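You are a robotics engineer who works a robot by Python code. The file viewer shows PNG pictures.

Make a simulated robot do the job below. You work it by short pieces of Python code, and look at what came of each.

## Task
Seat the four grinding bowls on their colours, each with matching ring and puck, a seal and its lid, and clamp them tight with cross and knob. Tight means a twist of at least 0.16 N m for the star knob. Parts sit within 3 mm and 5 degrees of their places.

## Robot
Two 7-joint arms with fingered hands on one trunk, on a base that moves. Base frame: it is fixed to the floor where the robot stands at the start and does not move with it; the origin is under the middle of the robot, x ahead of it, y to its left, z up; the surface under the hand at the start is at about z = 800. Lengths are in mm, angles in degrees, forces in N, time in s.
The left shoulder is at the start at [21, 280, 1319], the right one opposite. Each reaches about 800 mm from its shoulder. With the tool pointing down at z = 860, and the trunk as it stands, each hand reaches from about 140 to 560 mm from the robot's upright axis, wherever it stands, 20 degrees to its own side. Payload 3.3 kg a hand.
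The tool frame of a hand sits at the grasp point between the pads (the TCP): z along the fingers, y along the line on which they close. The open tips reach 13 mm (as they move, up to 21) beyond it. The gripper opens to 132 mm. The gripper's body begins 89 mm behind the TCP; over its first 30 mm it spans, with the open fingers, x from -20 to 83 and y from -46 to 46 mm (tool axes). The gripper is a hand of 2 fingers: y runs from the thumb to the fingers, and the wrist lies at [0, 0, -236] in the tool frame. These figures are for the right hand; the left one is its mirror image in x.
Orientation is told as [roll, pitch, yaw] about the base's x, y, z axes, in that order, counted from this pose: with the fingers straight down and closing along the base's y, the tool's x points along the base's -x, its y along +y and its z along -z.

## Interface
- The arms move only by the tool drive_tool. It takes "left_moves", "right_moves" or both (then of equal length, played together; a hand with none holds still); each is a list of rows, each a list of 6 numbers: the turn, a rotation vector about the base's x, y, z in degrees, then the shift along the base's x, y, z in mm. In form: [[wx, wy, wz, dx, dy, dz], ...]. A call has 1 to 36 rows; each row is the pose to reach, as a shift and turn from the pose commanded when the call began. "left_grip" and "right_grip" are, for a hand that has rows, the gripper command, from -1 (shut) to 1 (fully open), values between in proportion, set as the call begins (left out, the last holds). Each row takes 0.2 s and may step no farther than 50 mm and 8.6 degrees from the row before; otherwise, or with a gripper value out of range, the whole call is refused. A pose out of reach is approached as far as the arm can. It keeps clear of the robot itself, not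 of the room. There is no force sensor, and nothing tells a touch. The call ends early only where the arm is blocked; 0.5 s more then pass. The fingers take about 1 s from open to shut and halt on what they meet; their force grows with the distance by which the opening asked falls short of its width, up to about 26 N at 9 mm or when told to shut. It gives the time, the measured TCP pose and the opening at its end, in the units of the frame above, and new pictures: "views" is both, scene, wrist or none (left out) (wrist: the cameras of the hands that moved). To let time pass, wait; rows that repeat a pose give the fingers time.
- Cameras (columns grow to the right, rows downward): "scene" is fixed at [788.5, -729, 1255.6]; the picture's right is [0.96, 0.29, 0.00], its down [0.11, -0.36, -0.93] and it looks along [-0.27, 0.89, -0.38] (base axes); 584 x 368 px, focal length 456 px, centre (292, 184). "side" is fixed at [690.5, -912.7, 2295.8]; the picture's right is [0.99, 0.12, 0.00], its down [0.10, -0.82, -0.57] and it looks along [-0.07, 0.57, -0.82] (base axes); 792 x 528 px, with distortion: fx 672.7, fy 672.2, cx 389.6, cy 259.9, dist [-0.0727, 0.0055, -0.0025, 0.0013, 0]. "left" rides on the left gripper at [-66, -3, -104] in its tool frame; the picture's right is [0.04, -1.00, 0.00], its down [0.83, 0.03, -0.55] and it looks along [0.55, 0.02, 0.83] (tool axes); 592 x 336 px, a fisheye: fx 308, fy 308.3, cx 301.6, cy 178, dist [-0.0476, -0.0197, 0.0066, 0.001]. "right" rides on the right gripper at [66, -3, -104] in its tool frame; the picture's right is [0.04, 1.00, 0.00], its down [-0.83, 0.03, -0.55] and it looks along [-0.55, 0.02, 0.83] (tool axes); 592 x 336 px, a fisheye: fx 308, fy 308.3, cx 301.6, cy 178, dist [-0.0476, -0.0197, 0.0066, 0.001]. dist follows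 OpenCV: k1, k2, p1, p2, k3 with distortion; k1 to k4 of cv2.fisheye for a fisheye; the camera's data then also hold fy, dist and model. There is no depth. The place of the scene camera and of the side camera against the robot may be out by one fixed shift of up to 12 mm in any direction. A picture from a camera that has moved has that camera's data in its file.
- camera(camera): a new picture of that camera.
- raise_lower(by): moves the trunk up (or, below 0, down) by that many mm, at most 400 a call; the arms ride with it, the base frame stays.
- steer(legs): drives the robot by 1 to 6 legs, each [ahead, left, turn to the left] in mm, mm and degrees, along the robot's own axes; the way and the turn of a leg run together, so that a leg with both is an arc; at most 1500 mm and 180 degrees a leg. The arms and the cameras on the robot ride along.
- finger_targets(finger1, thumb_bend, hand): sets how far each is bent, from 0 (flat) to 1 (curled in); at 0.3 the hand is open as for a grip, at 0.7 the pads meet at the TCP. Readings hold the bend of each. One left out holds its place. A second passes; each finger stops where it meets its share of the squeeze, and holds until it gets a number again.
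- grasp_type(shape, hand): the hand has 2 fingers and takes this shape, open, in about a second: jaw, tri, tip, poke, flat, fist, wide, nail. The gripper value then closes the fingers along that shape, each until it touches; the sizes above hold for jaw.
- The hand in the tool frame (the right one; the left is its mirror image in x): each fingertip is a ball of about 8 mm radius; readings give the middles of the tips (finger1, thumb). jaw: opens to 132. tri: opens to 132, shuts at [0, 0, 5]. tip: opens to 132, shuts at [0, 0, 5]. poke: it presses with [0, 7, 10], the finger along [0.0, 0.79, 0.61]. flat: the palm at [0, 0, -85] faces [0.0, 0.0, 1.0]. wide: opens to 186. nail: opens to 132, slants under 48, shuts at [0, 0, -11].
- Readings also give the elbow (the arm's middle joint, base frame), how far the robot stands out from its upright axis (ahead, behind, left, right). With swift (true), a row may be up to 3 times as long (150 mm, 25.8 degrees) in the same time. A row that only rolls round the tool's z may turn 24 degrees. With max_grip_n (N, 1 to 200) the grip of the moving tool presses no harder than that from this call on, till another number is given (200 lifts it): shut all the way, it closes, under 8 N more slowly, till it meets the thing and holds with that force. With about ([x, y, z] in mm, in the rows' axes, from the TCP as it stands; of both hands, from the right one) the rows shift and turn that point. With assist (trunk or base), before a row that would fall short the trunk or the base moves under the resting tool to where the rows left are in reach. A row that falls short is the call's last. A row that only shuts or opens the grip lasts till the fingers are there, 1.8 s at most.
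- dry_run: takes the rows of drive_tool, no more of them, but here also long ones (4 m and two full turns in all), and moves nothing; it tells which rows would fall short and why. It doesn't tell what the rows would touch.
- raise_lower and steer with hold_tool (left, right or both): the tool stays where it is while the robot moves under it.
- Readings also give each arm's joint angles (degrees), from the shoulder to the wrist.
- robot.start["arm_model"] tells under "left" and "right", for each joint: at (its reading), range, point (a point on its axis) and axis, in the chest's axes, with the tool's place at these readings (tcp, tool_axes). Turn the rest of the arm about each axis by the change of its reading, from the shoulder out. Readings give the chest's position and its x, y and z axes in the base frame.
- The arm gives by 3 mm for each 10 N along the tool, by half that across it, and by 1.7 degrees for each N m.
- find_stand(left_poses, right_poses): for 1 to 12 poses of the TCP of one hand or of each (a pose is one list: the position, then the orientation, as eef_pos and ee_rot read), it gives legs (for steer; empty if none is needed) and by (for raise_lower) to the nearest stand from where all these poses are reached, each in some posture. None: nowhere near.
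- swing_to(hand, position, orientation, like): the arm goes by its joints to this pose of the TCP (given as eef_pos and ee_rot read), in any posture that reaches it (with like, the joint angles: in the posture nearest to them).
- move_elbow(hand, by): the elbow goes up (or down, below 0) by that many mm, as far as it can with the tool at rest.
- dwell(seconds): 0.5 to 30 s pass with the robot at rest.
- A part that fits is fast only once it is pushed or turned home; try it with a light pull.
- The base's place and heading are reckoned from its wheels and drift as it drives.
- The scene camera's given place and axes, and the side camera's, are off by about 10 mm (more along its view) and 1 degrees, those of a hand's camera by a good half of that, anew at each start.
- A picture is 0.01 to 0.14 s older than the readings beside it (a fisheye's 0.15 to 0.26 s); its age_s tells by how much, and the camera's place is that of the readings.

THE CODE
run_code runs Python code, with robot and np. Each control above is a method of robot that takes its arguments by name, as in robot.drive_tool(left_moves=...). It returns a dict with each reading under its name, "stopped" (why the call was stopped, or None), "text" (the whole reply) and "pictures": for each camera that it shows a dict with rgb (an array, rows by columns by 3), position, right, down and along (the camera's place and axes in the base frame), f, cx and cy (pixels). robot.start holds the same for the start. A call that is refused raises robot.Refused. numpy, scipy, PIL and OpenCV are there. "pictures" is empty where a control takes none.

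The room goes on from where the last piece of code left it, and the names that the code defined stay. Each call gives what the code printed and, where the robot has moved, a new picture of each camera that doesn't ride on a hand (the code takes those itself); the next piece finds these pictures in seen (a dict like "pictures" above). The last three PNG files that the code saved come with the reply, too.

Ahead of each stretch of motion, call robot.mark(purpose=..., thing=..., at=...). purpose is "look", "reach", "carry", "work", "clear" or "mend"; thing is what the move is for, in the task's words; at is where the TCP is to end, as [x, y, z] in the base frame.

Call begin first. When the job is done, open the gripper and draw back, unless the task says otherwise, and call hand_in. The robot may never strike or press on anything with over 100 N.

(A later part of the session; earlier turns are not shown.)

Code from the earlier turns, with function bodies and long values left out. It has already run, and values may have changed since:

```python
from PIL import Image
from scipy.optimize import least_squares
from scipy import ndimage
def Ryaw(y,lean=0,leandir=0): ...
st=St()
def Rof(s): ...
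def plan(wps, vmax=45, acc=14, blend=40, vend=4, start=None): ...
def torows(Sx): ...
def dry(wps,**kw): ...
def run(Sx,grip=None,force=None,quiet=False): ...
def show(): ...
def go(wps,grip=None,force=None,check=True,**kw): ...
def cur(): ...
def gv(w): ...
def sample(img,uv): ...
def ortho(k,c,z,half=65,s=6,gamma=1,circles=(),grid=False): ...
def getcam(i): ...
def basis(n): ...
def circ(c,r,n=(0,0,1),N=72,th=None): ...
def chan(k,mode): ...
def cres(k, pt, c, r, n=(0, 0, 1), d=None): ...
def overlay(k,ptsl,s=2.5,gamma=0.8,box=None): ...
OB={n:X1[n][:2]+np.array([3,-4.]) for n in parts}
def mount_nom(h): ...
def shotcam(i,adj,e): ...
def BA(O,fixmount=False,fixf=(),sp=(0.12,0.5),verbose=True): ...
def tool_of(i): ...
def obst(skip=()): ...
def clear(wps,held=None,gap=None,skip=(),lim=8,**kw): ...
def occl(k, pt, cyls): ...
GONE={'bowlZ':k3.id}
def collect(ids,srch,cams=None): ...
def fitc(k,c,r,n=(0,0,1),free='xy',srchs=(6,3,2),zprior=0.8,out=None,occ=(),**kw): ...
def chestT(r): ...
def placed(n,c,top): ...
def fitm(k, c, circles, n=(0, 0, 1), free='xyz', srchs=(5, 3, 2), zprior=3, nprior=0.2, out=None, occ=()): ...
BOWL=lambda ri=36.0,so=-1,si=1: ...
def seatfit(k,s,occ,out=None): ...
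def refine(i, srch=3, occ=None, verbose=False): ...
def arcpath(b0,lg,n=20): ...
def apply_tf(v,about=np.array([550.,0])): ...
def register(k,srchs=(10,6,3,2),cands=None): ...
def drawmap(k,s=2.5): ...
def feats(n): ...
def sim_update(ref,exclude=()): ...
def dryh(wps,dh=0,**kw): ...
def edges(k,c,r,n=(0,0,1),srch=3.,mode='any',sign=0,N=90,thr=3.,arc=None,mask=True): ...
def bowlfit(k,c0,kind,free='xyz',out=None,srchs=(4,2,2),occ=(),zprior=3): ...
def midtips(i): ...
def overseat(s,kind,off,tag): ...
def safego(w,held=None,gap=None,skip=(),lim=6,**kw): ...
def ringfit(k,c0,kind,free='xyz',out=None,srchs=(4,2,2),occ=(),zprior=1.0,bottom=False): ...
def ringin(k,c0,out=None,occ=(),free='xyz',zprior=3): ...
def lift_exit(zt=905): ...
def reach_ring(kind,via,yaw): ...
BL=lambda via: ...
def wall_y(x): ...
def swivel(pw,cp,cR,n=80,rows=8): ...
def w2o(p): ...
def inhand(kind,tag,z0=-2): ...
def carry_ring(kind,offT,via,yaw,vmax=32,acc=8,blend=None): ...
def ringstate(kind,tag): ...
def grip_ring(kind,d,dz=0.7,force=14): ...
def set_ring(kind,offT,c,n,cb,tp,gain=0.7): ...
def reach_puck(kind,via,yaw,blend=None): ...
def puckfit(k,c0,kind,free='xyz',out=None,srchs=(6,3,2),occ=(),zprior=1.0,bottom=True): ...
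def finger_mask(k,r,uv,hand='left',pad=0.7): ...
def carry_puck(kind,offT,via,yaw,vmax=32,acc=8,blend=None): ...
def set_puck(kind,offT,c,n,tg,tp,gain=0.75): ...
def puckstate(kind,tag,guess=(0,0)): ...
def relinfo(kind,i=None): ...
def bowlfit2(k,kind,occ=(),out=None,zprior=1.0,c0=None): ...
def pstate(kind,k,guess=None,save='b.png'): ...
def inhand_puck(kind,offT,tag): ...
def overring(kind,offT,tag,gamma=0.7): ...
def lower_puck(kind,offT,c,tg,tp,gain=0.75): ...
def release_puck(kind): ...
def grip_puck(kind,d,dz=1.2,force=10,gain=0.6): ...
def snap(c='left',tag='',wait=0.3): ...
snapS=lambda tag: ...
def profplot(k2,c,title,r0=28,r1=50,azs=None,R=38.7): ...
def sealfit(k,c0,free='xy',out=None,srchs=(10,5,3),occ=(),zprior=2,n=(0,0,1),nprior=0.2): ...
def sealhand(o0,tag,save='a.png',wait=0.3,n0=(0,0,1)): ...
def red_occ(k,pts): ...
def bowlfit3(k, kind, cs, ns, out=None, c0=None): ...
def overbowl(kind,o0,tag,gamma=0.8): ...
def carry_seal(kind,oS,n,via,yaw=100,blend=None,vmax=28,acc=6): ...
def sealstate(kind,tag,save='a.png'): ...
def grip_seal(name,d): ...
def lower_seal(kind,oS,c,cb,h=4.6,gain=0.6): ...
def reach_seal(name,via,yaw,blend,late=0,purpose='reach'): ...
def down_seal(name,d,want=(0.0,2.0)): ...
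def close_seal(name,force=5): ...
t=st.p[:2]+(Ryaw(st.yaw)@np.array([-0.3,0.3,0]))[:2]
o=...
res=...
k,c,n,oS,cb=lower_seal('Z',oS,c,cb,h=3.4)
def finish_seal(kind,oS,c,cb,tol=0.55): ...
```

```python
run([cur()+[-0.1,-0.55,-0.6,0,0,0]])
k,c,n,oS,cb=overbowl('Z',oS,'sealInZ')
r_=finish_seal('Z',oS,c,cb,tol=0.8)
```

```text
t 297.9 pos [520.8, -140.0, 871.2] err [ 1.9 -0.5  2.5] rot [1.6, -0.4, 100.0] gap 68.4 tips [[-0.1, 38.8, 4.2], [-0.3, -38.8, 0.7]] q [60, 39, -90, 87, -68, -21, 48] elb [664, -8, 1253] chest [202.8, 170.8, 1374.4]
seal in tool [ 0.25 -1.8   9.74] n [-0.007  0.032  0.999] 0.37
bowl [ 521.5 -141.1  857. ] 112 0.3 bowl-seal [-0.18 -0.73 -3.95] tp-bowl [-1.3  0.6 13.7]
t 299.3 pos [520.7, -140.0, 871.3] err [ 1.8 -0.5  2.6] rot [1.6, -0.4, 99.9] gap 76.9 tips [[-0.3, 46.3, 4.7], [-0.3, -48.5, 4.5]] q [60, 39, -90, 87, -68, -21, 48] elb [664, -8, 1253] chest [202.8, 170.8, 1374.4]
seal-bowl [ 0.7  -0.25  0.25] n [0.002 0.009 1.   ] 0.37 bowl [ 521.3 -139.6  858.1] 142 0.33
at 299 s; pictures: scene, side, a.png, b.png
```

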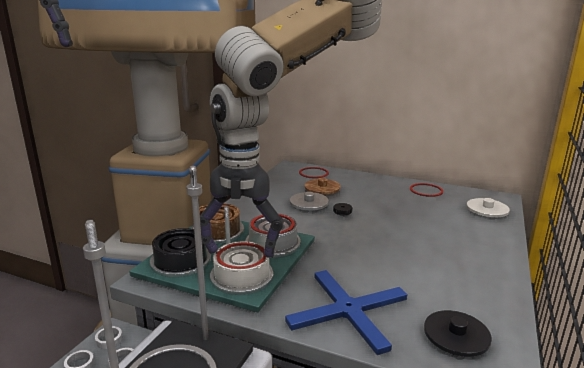

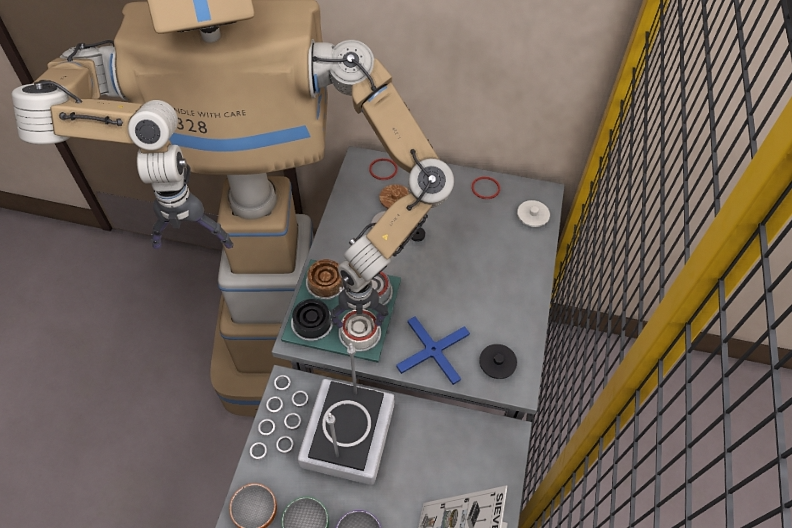

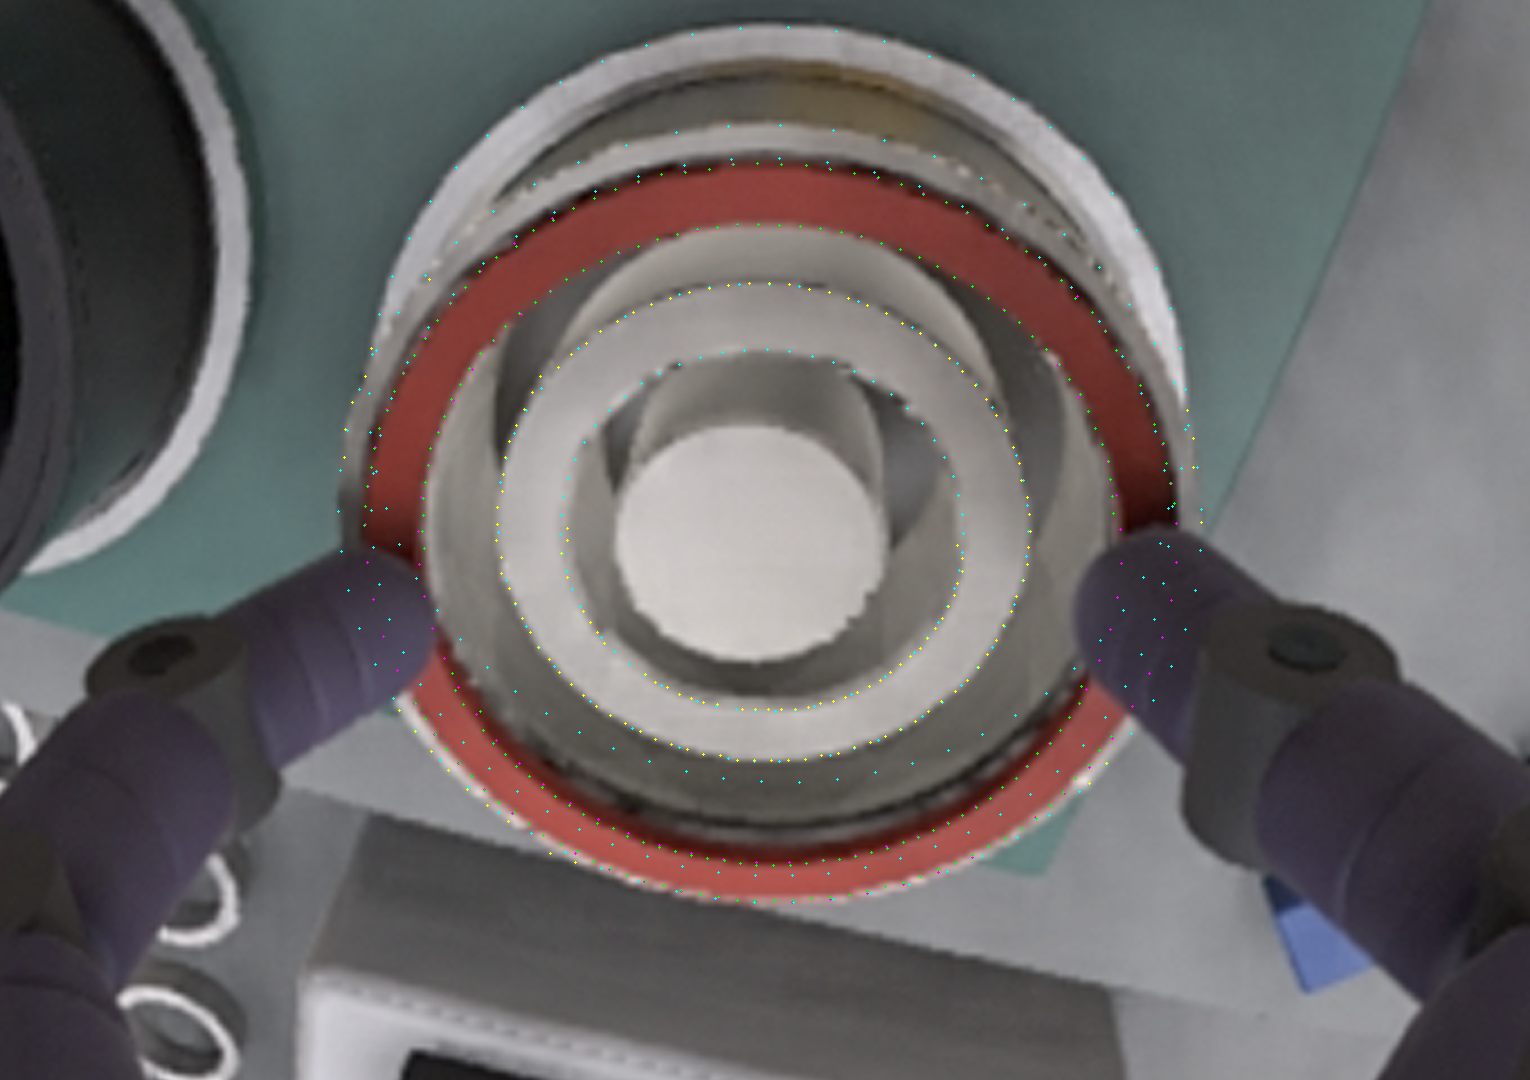

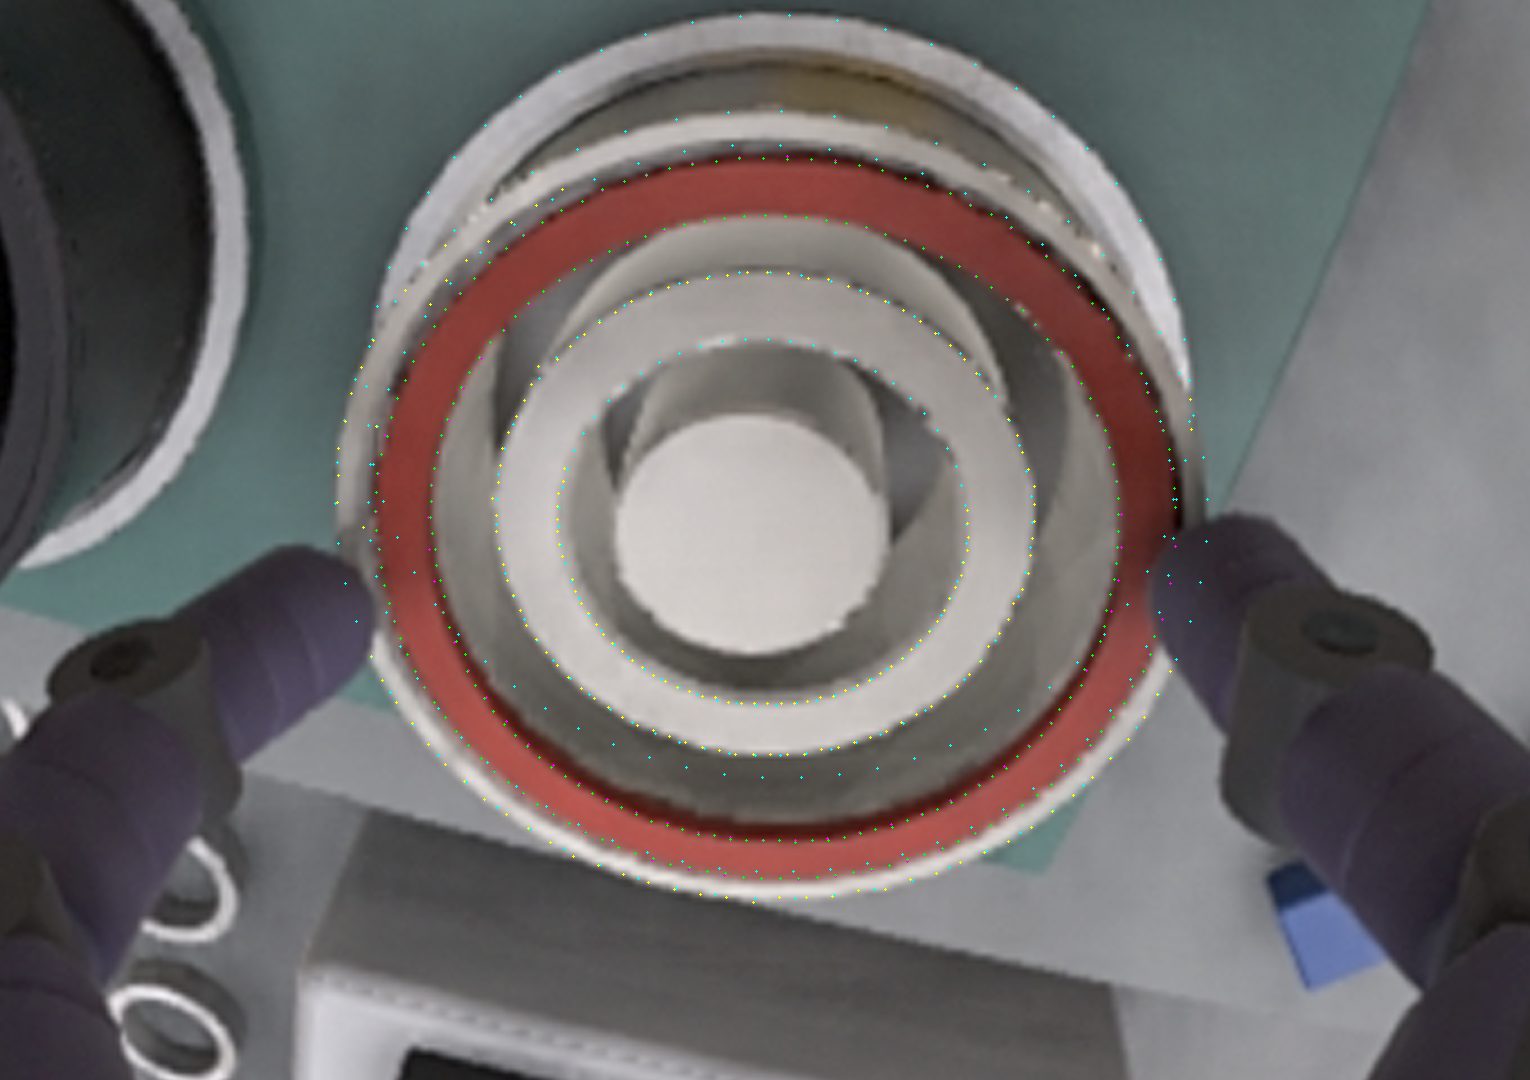

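```python
def land_seal(name,d,want=(0.1,1.7)):
    R=Ryaw(st.yaw); dd=d[:2]-(R@np.r_[want,0])[:2]
    t=st.p[:2]+0.7*dd; z=st.p[2]+d[2]+10.3; y=st.yaw; assert 809<z<816, z
    go([(*t,z+6,y),(*t,z+3.5,y)],vmax=8,acc=4,vend=3) if np.linalg.norm(dd)>2.5 else None
    if np.linalg.norm(dd)>2.5:
        k,c,n,o,_=sealhand([0,2,14],'pre'+name,save=None); t=st.p[:2]+0.7*(R@(o-np.r_[want,0]))[:2]; z=st.p[2]-(o[2]-10.3)
        run([[*t,z+1.5,y,0,0],[*t,z,y,0,0]])
    else: go([(*t,z+6,y),(*t,z,y)],vmax=8,acc=4,vend=2)
    k,c,n,o,_=sealhand([0,2,11],'at'+name,save='a.png',wait=0.5)
    return o
def reach_seal(name,via,yaw,blend):
    p=OB[name]; robot.mark(purpose='reach',thing='seal',at=[*p,813])
    safego(via+[(*p,828,yaw)],gap=82,skip=[m for m in OB if m.endswith('_p') and np.linalg.norm(OB[m]-st.p[:2])<12]+[name],blend=blend,lim=5)
    k=snap(tag='hover'+name); tp,tR=tool_of(k.id); out=[]
    c,n,e=sealfit(k,[*p,804.5],free='xyz',zprior=10,out=out,srchs=(14,6,3)); d=c-tp; print(c.round(2),e,'seal in tool',(tR.T@d).round(2))
    Image.fromarray(overlay(k,out,s=2.5)).save('c.png'); return k,c,d
k,c,d=reach_seal('seal3',[(*st.p[:2],897,100),(660,-10,897,106),(815,335,865,136)],140,[20,70,40])
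o=land_seal('seal3',d)
```

```text
t 303.5 pos [828.3, 379.9, 827.7] err [ 0.5 -0.2 -0.3] rot [-0.1, -0.3, 140.0] gap 80.0 tips [[0.0, 48.8, 5.8], [-0.3, -49.3, 5.0]] q [-14, 73, -122, 58, 44, 6, 62] elb [748, 252, 1277] chest [204.5, 173.8, 1376.5]
[829.01 382.77 803.04] 0.26 seal in tool [-1.96 -3.01 25.5 ]
t 304.6 pos [829.1, 382.6, 818.7] err [ 0.3 -1.   2.4] rot [-0.4, -0.2, 139.9] gap 80.0 tips [[0.0, 48.8, 5.8], [-0.3, -49.3, 5.0]] q [-16, 70, -121, 53, 44, 7, 65] elb [741, 262, 1266] chest [204.4, 173.7, 1376.5]
seal in tool [ 1.    1.73 12.88] n [-0.004  0.007  1.   ] 0.29
t 305.1 pos [829.1, 384.6, 815.4] err [-0.1  1.4  1.7] rot [-0.3, -0.2, 140.0] gap 80.1 tips [[0.0, 48.8, 5.8], [-0.3, -49.3, 5.0]] q [-16, 70, -121, 52, 44, 7, 65] elb [740, 260, 1262] chest [204.4, 173.7, 1376.5]
seal in tool [ 0.6   2.08 11.92] n [-0.002  0.005  1.   ] 0.28
at 305 s; pictures: scene, side, c.png, a.png
```

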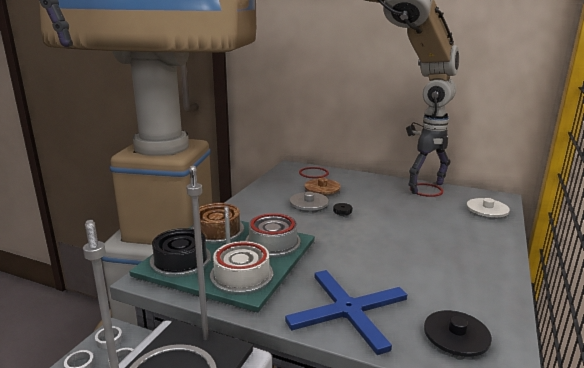

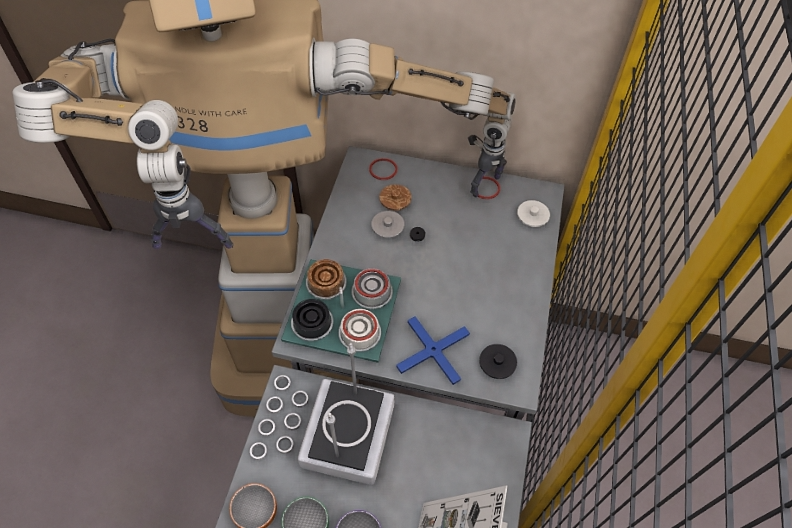

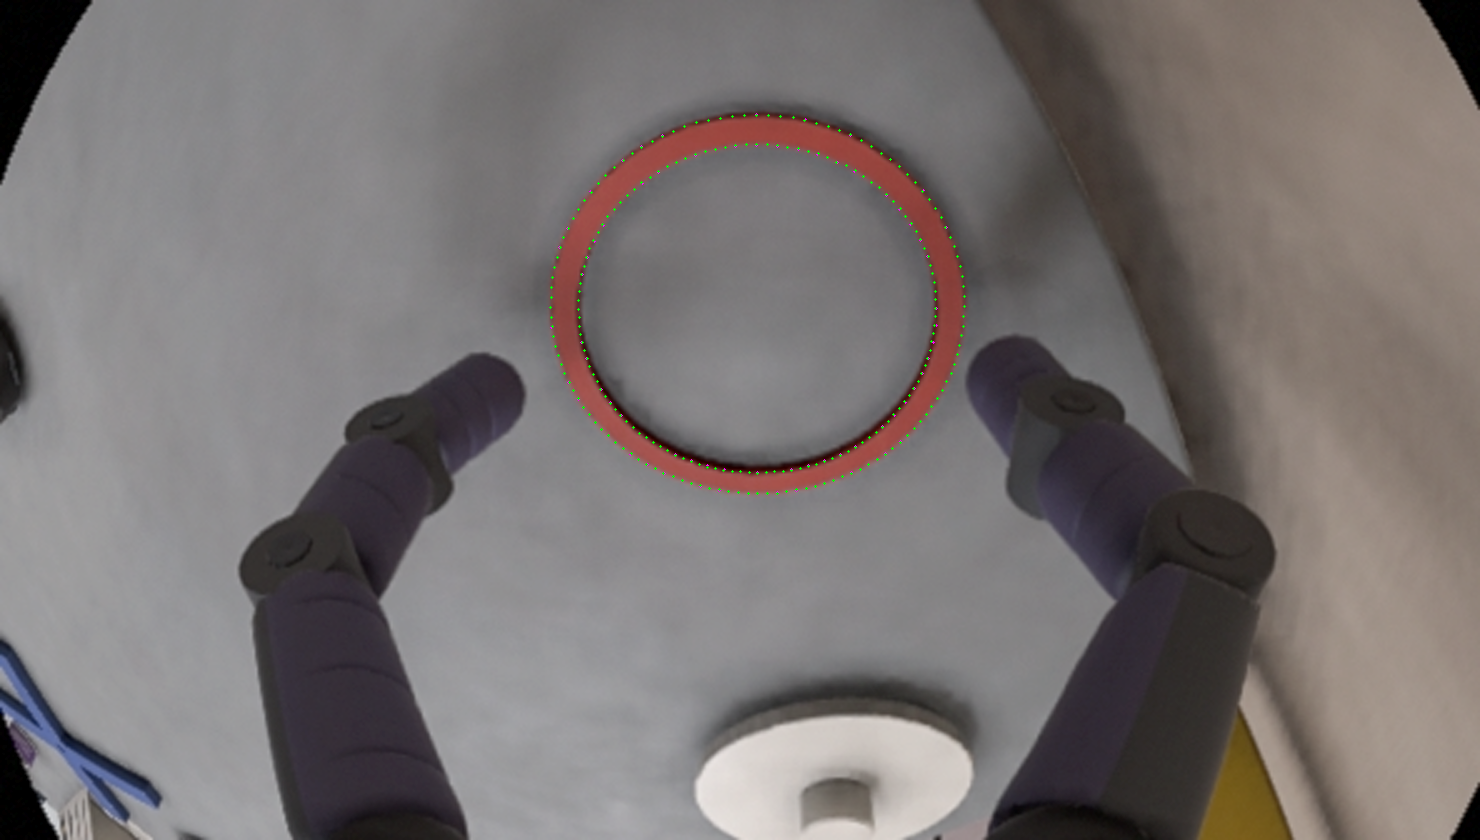

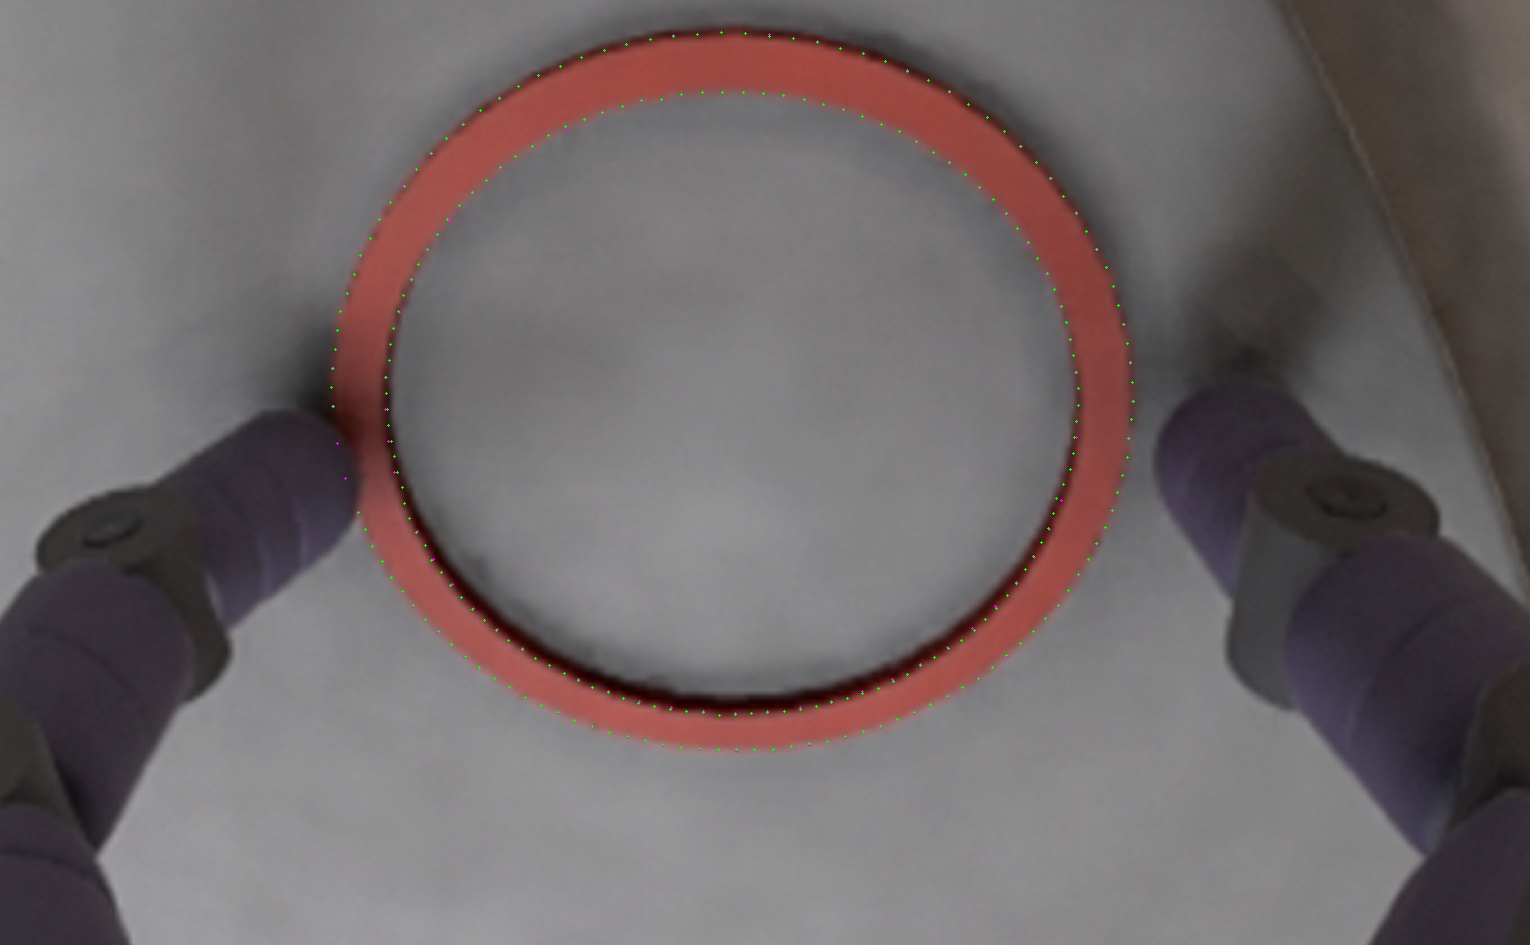

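```python
run([cur()+[0,0,-1.3,0,0,0]]); k,c,n,o,_=sealhand([0,2,10],'landseal3',save='a.png',wait=0.5)
if o[2]>10.8:
    run([cur()+[0,0,-0.7*(o[2]-10.1),0,0,0]]); k,c,n,o,_=sealhand([0,2,10],'landseal3',save='a.png',wait=0.5)
res=None
if o[2]<10.8: res=close_seal('seal3')
```

```text
t 305.8 pos [828.5, 383.4, 814.5] err [-0.7  0.2  2.1] rot [-0.4, -0.2, 139.9] gap 79.7 tips [[0.0, 48.8, 5.8], [-0.3, -49.3, 5.0]] q [-16, 69, -121, 52, 44, 7, 65] elb [738, 264, 1260] chest [204.4, 173.7, 1376.5]
seal in tool [ 0.89  0.83 10.03] n [-0.007  0.005  1.   ] 0.31
t 306.7 pos [829.5, 383.9, 815.2] err [0.3 0.7 2.8] rot [-0.4, -0.2, 139.9] gap 70.1 tips [[-0.1, 39.6, 3.3], [-0.4, -39.6, 4.0]] q [-16, 69, -121, 52, 45, 7, 65] elb [738, 264, 1260] chest [203.3, 172.8, 1375.4]
seal in tool [ 1.06 -0.41  9.76] n [-0.003  0.006  1.   ] 0.31
t 308.8 pos [827.7, 382.1, 825.9] err [-1.5 -1.1  0.5] rot [-0.4, -0.2, 139.9] gap 69.8 tips [[-0.1, 39.6, 3.3], [-0.5, -39.0, 3.3]] q [-15, 72, -121, 57, 45, 6, 63] elb [743, 257, 1271] chest [204.4, 172.6, 1377.1]
seal in tool [ 1.1  -2.4  10.74] n [-0.004 -0.002  1.   ] 0.28
seal in tool [ 1.1  -2.4  10.76] n [-0.003 -0.001  1.   ] 0.26
at 309 s; pictures: scene, side, a.png, b.png, c.png
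```

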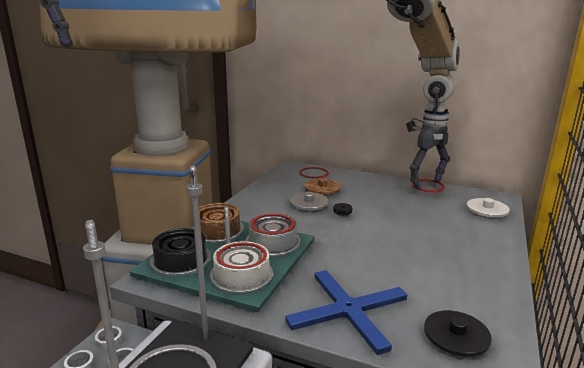

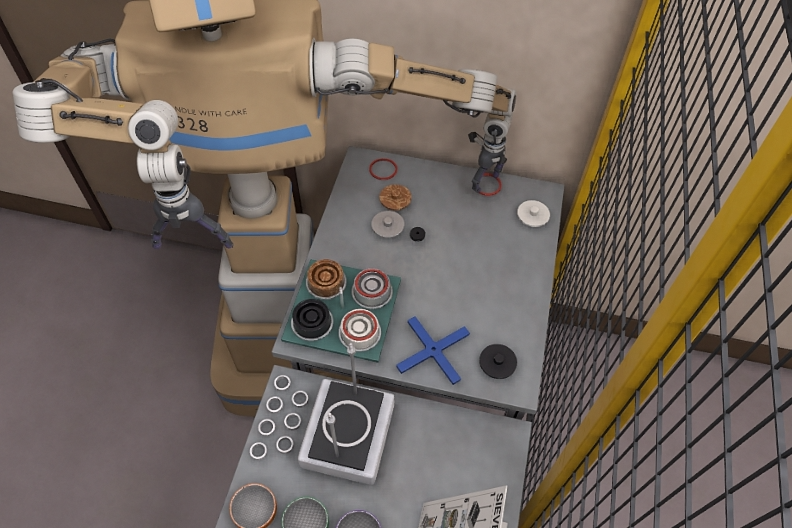

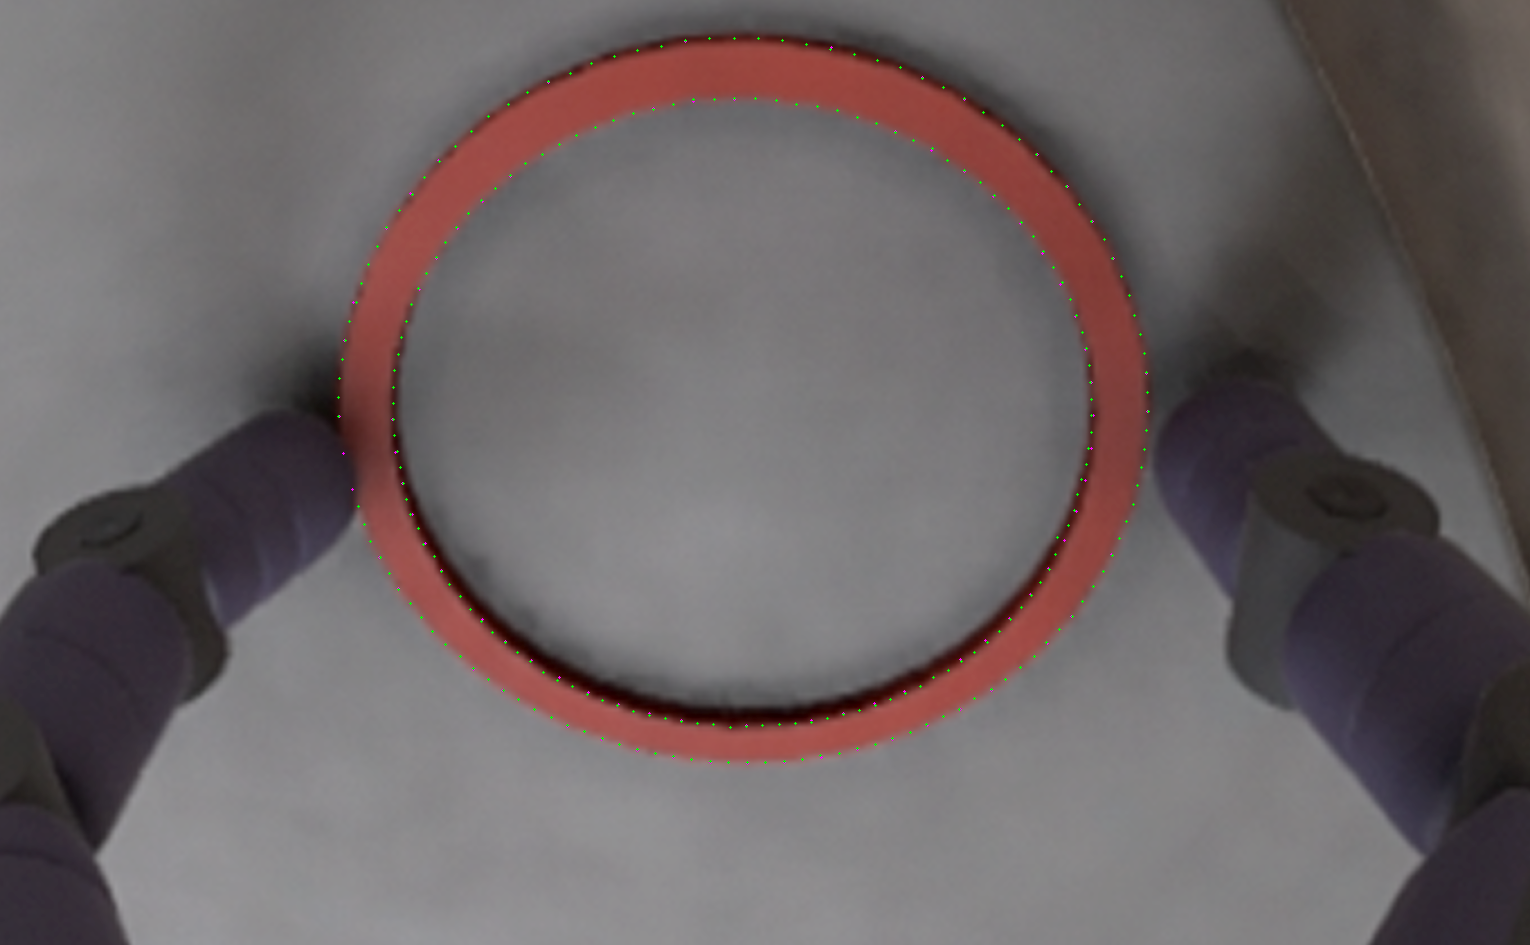

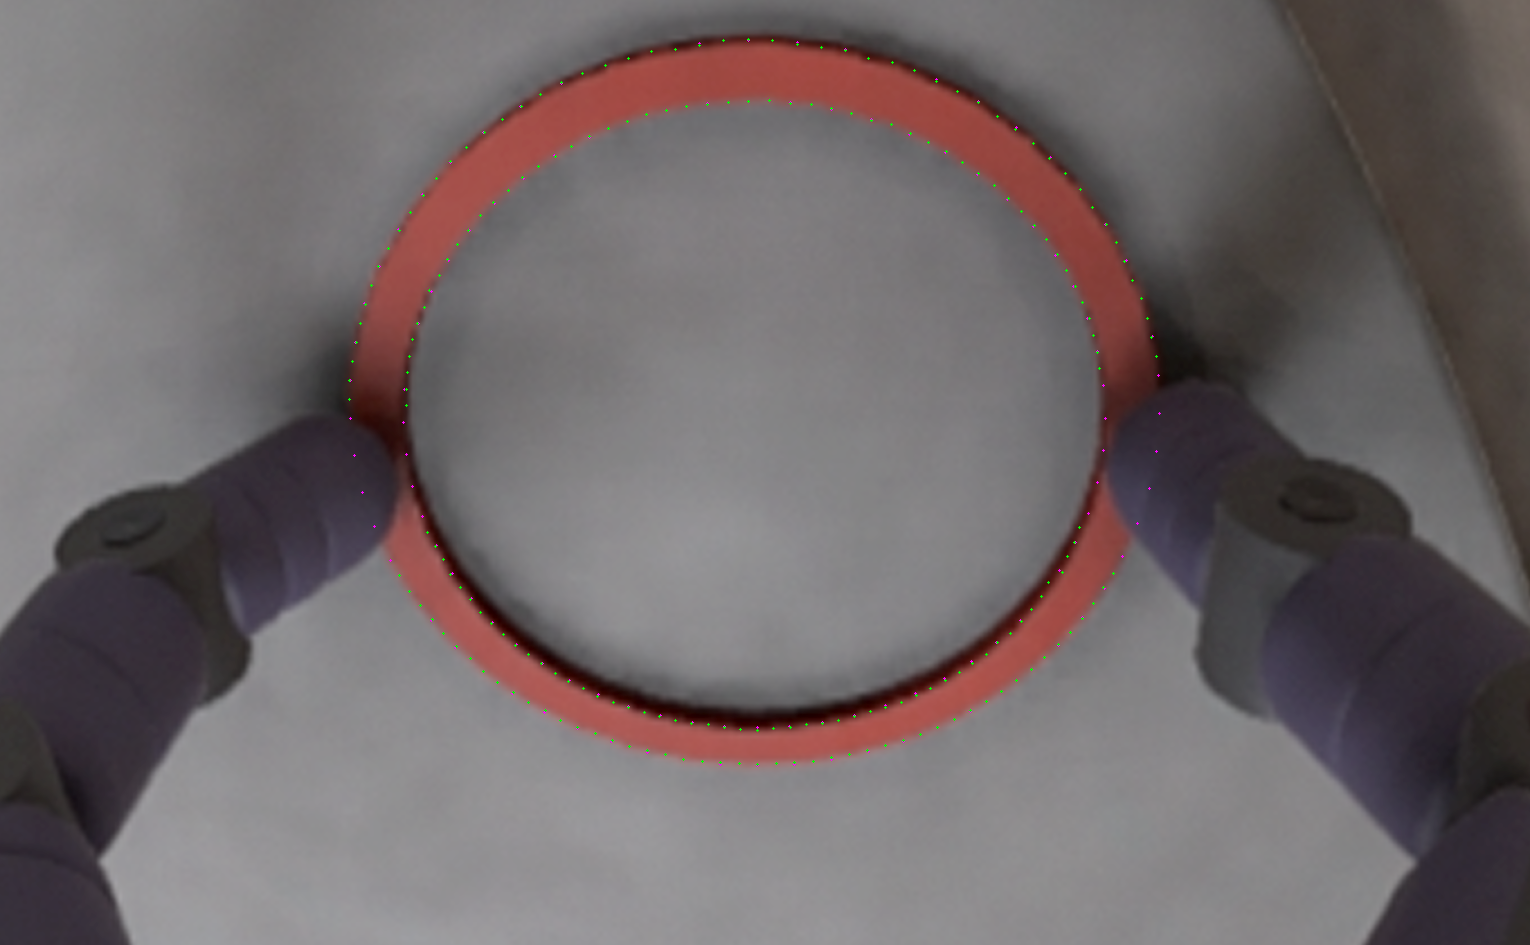

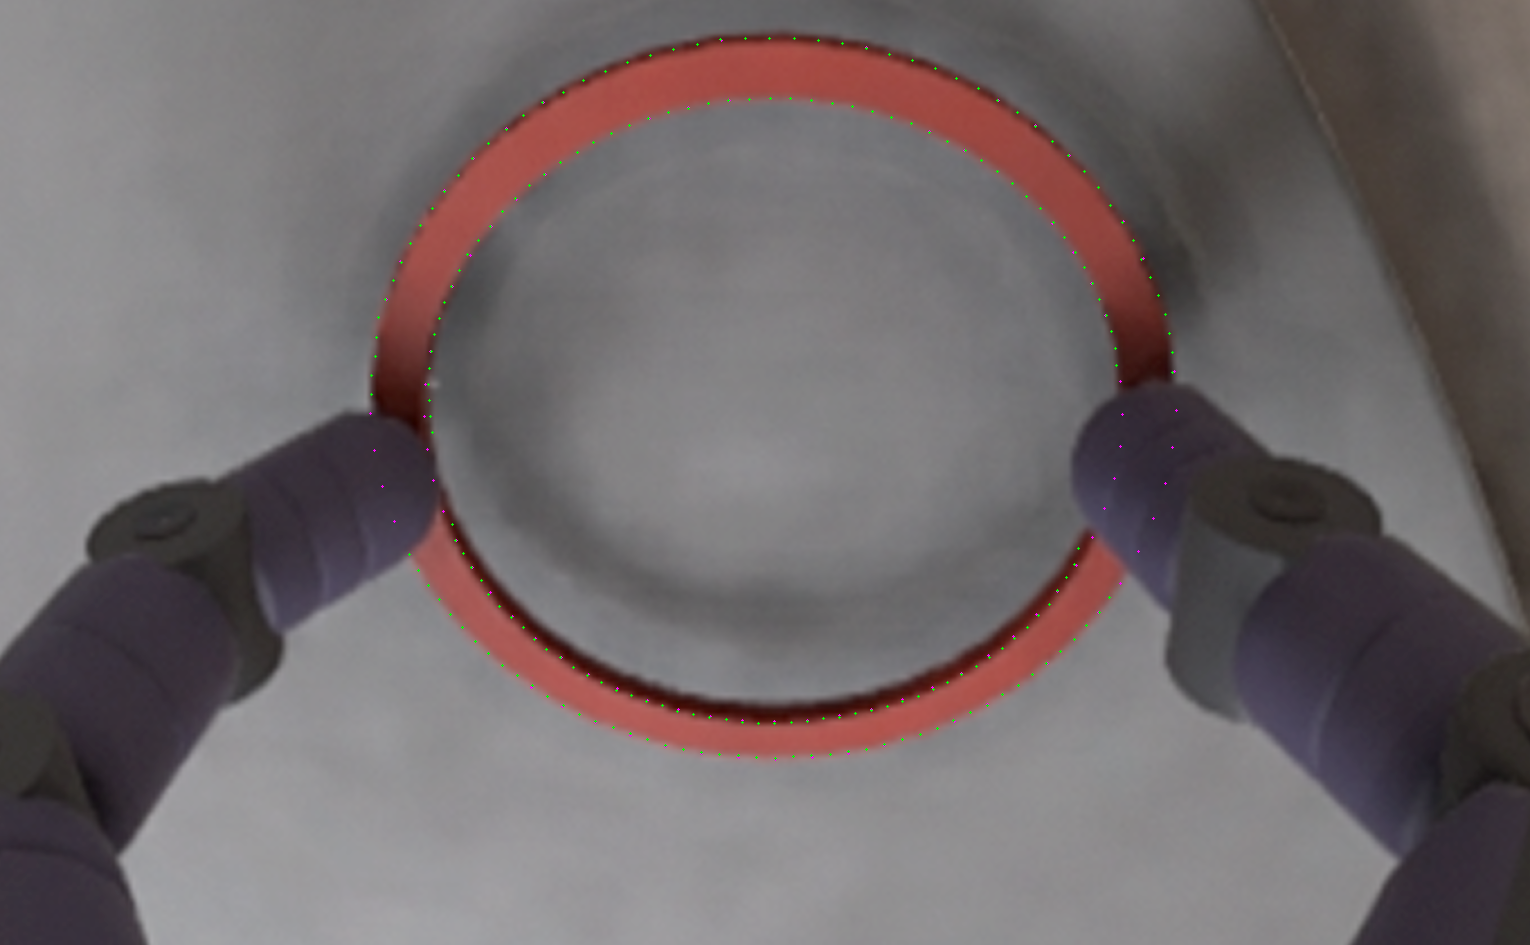

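```python
n,oS=res
k,c,n,oS,cb=carry_seal('N',oS,n,[(812,340,875,136),(660,0,888,108),(545,-140,890,100),(440,-136,890,100)],blend=[30,70,50,25,12],vmax=28,acc=5)
assert st.r['left_finger_gap']>60
k,c,n,oS,cb=lower_seal('N',oS,c,cb,h=3.8)
```

```text
t 316.3 pos [396.6, -120.4, 881.7] err [0.7 0.4 3.5] rot [0.6, -0.1, 99.9] gap 0.0 tips [[-0.6, 4.5, -10.9], [-0.3, -8.9, -11.3]] q [66, 20, -102, 92, -70, -23, 75] elb [582, -65, 1254] chest [203.0, 171.6, 1373.9]
few points
seal in tool [-5.47 -1.88 10.15] n [-0.018  0.067  0.998] 0.21
bowl [ 397.6 -121.8  858. ] 59 0.28 bowl-seal [  0.68  -6.13 -11.47] tp-bowl [-1.5  0.4 21.6]
Traceback (most recent call last):
  File "code160", line 3, in <module>
    assert st.r['left_finger_gap']>60
           ^^^^^^^^^^^^^^^^^^^^^^^^^^
AssertionError
at 316 s; pictures: scene, side, a.png
```

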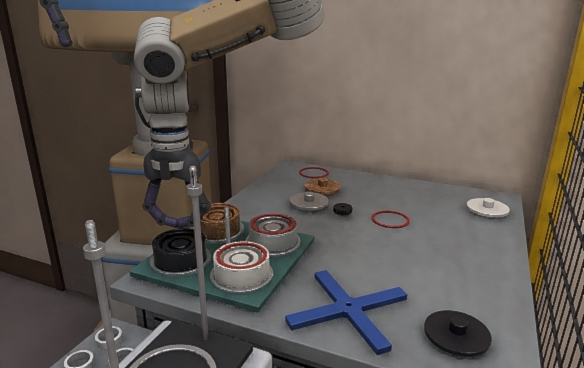

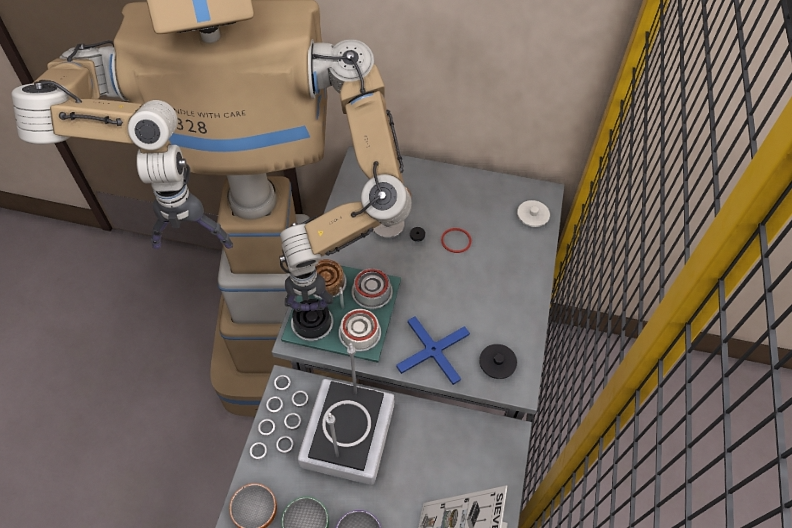

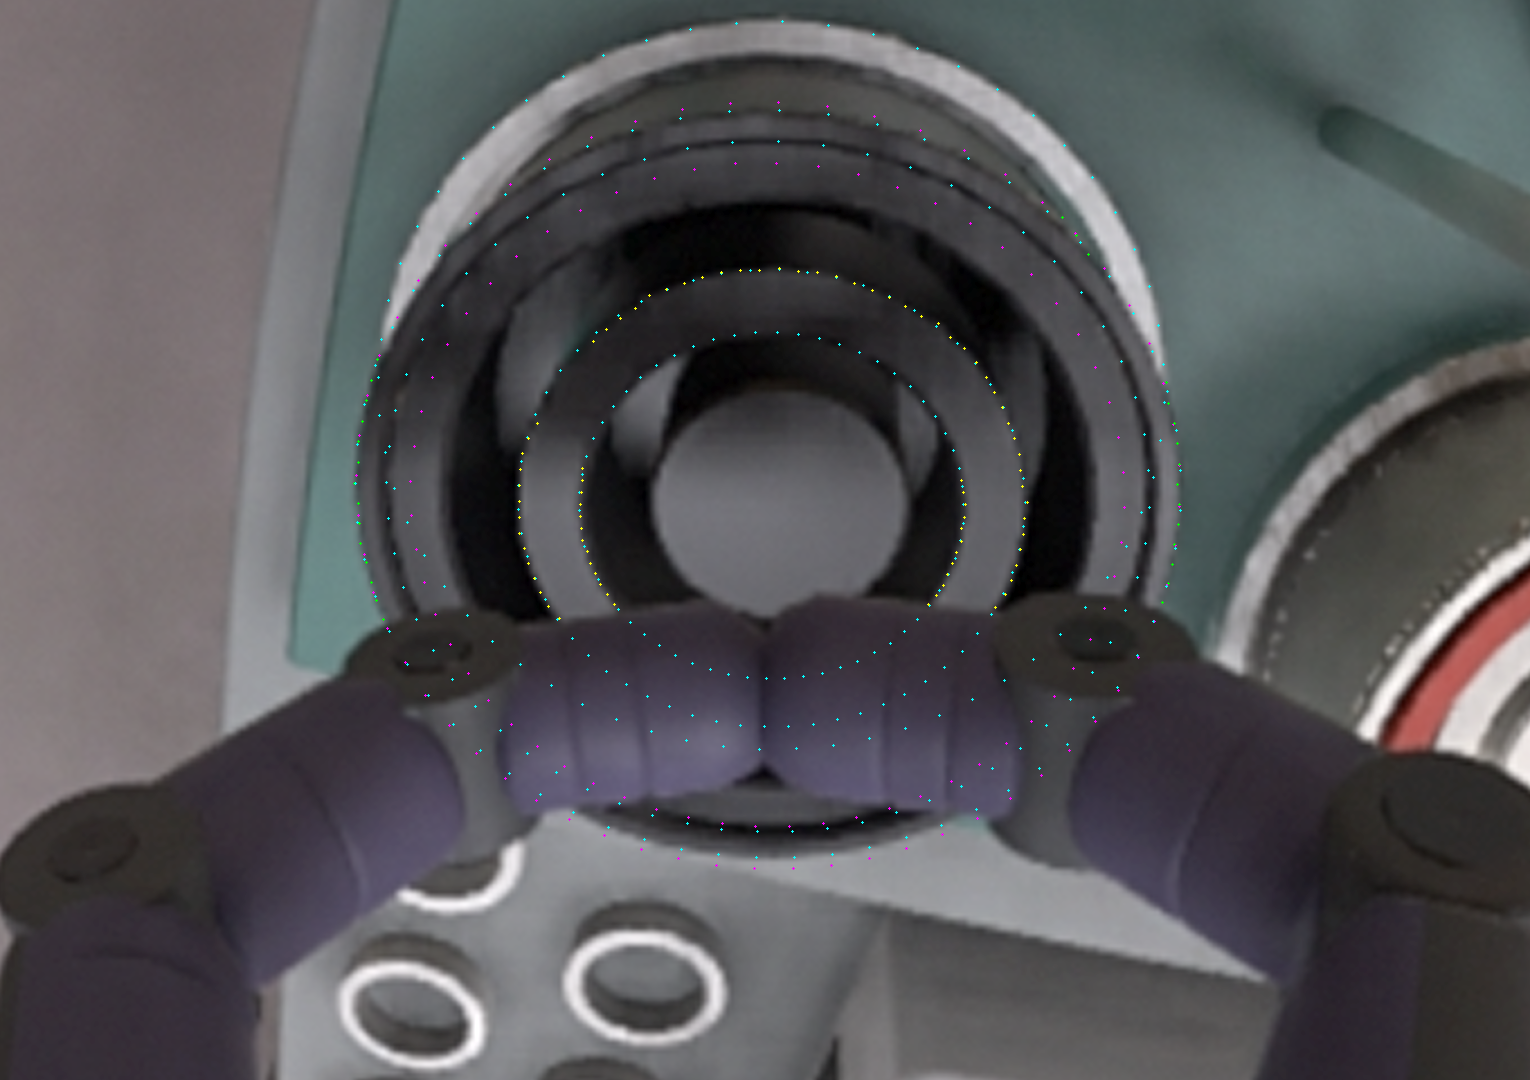

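```python
def findseals():
    k=snap('side',tag='find seals',wait=0); f=k.rgb.astype(float); m=(f[...,0]-f[...,1]>35)&(f[...,0]-f[...,2]>35)&(f[...,1]-f[...,2]<14)
    lab,nl=ndimage.label(ndimage.binary_closing(m,iterations=1),np.ones((3,3))); L=[]
    for j in range(1,nl+1):
        v,u=np.nonzero(lab==j)
        if len(u)<60: continue
        d=k.ray(np.c_[u,v]+0.0); P=k.t+((803-k.t[2])/d[:,2])[:,None]*d
        o=least_squares(lambda x: np.linalg.norm(P[:,:2]-x,axis=1)-39,P[:,:2].mean(0)); L.append(w2o(np.r_[o.x,803])+[0.5,-2.5]); print(len(u),L[-1].round(1))
    return L
L=findseals(); p=min(L,key=lambda x:np.linalg.norm(x-[748,185])); OB['seal3']=p; GONE.pop('seal3',None)
robot.mark(purpose='mend',thing='seal',at=[*p,813])
w=[(*(st.p[:2]+[10,-6]),900,100),(520,-135,900,100),(660,-10,895,100),(*(p-[12,25]),860,100),(*p,828,100)]; bl=[15,50,70,30]
assert clear(w,gap=82,skip=['bowlN_p','seal3'],blend=bl,lim=5); t=dry(w,blend=bl); assert 'every row' in t,t
S_=plan(w,blend=bl); run(S_[:4],quiet=True); run(S_[4:],grip=gv(80),force=200)
k=snap(tag='hoverseal3b'); tp,tR=tool_of(k.id); out=[]
c,n,e=sealfit(k,[*p,804.5],free='xyz',zprior=10,out=out,srchs=(14,6,3)); d=c-tp; print(c.round(2),e,'seal in tool',(tR.T@d).round(2))
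o=land_seal('seal3',d,want=(-0.2,1.8))
```

```text
233 [749.6 182.8]
262 [532.7  20.4]
315 [ 517.5 -109.1]
t 320.5 pos [750.2, 182.6, 829.6] err [ 0.6 -0.2  1.6] rot [0.1, -0.3, 99.8] gap 79.7 tips [[-0.2, 46.4, 4.6], [0.2, -48.2, 4.9]] q [44, 88, -128, 99, -6, -11, 6] elb [771, 206, 1335] chest [203.5, 171.4, 1372.6]
[750.49 183.73 804.28] 0.24 seal in tool [ 0.03  0.34 25.74]
t 321.4 pos [751.9, 182.1, 814.5] err [ 1.3 -0.8  1.9] rot [0.1, -0.3, 99.8] gap 79.7 tips [[-0.2, 46.4, 4.6], [0.2, -48.2, 4.9]] q [42, 84, -129, 96, -3, -10, 8] elb [770, 191, 1323] chest [203.4, 171.3, 1372.6]
seal in tool [ 0.86  0.89 10.09] n [-0.     0.008  1.   ] 0.32
at 322 s; pictures: scene, side, a.png
```

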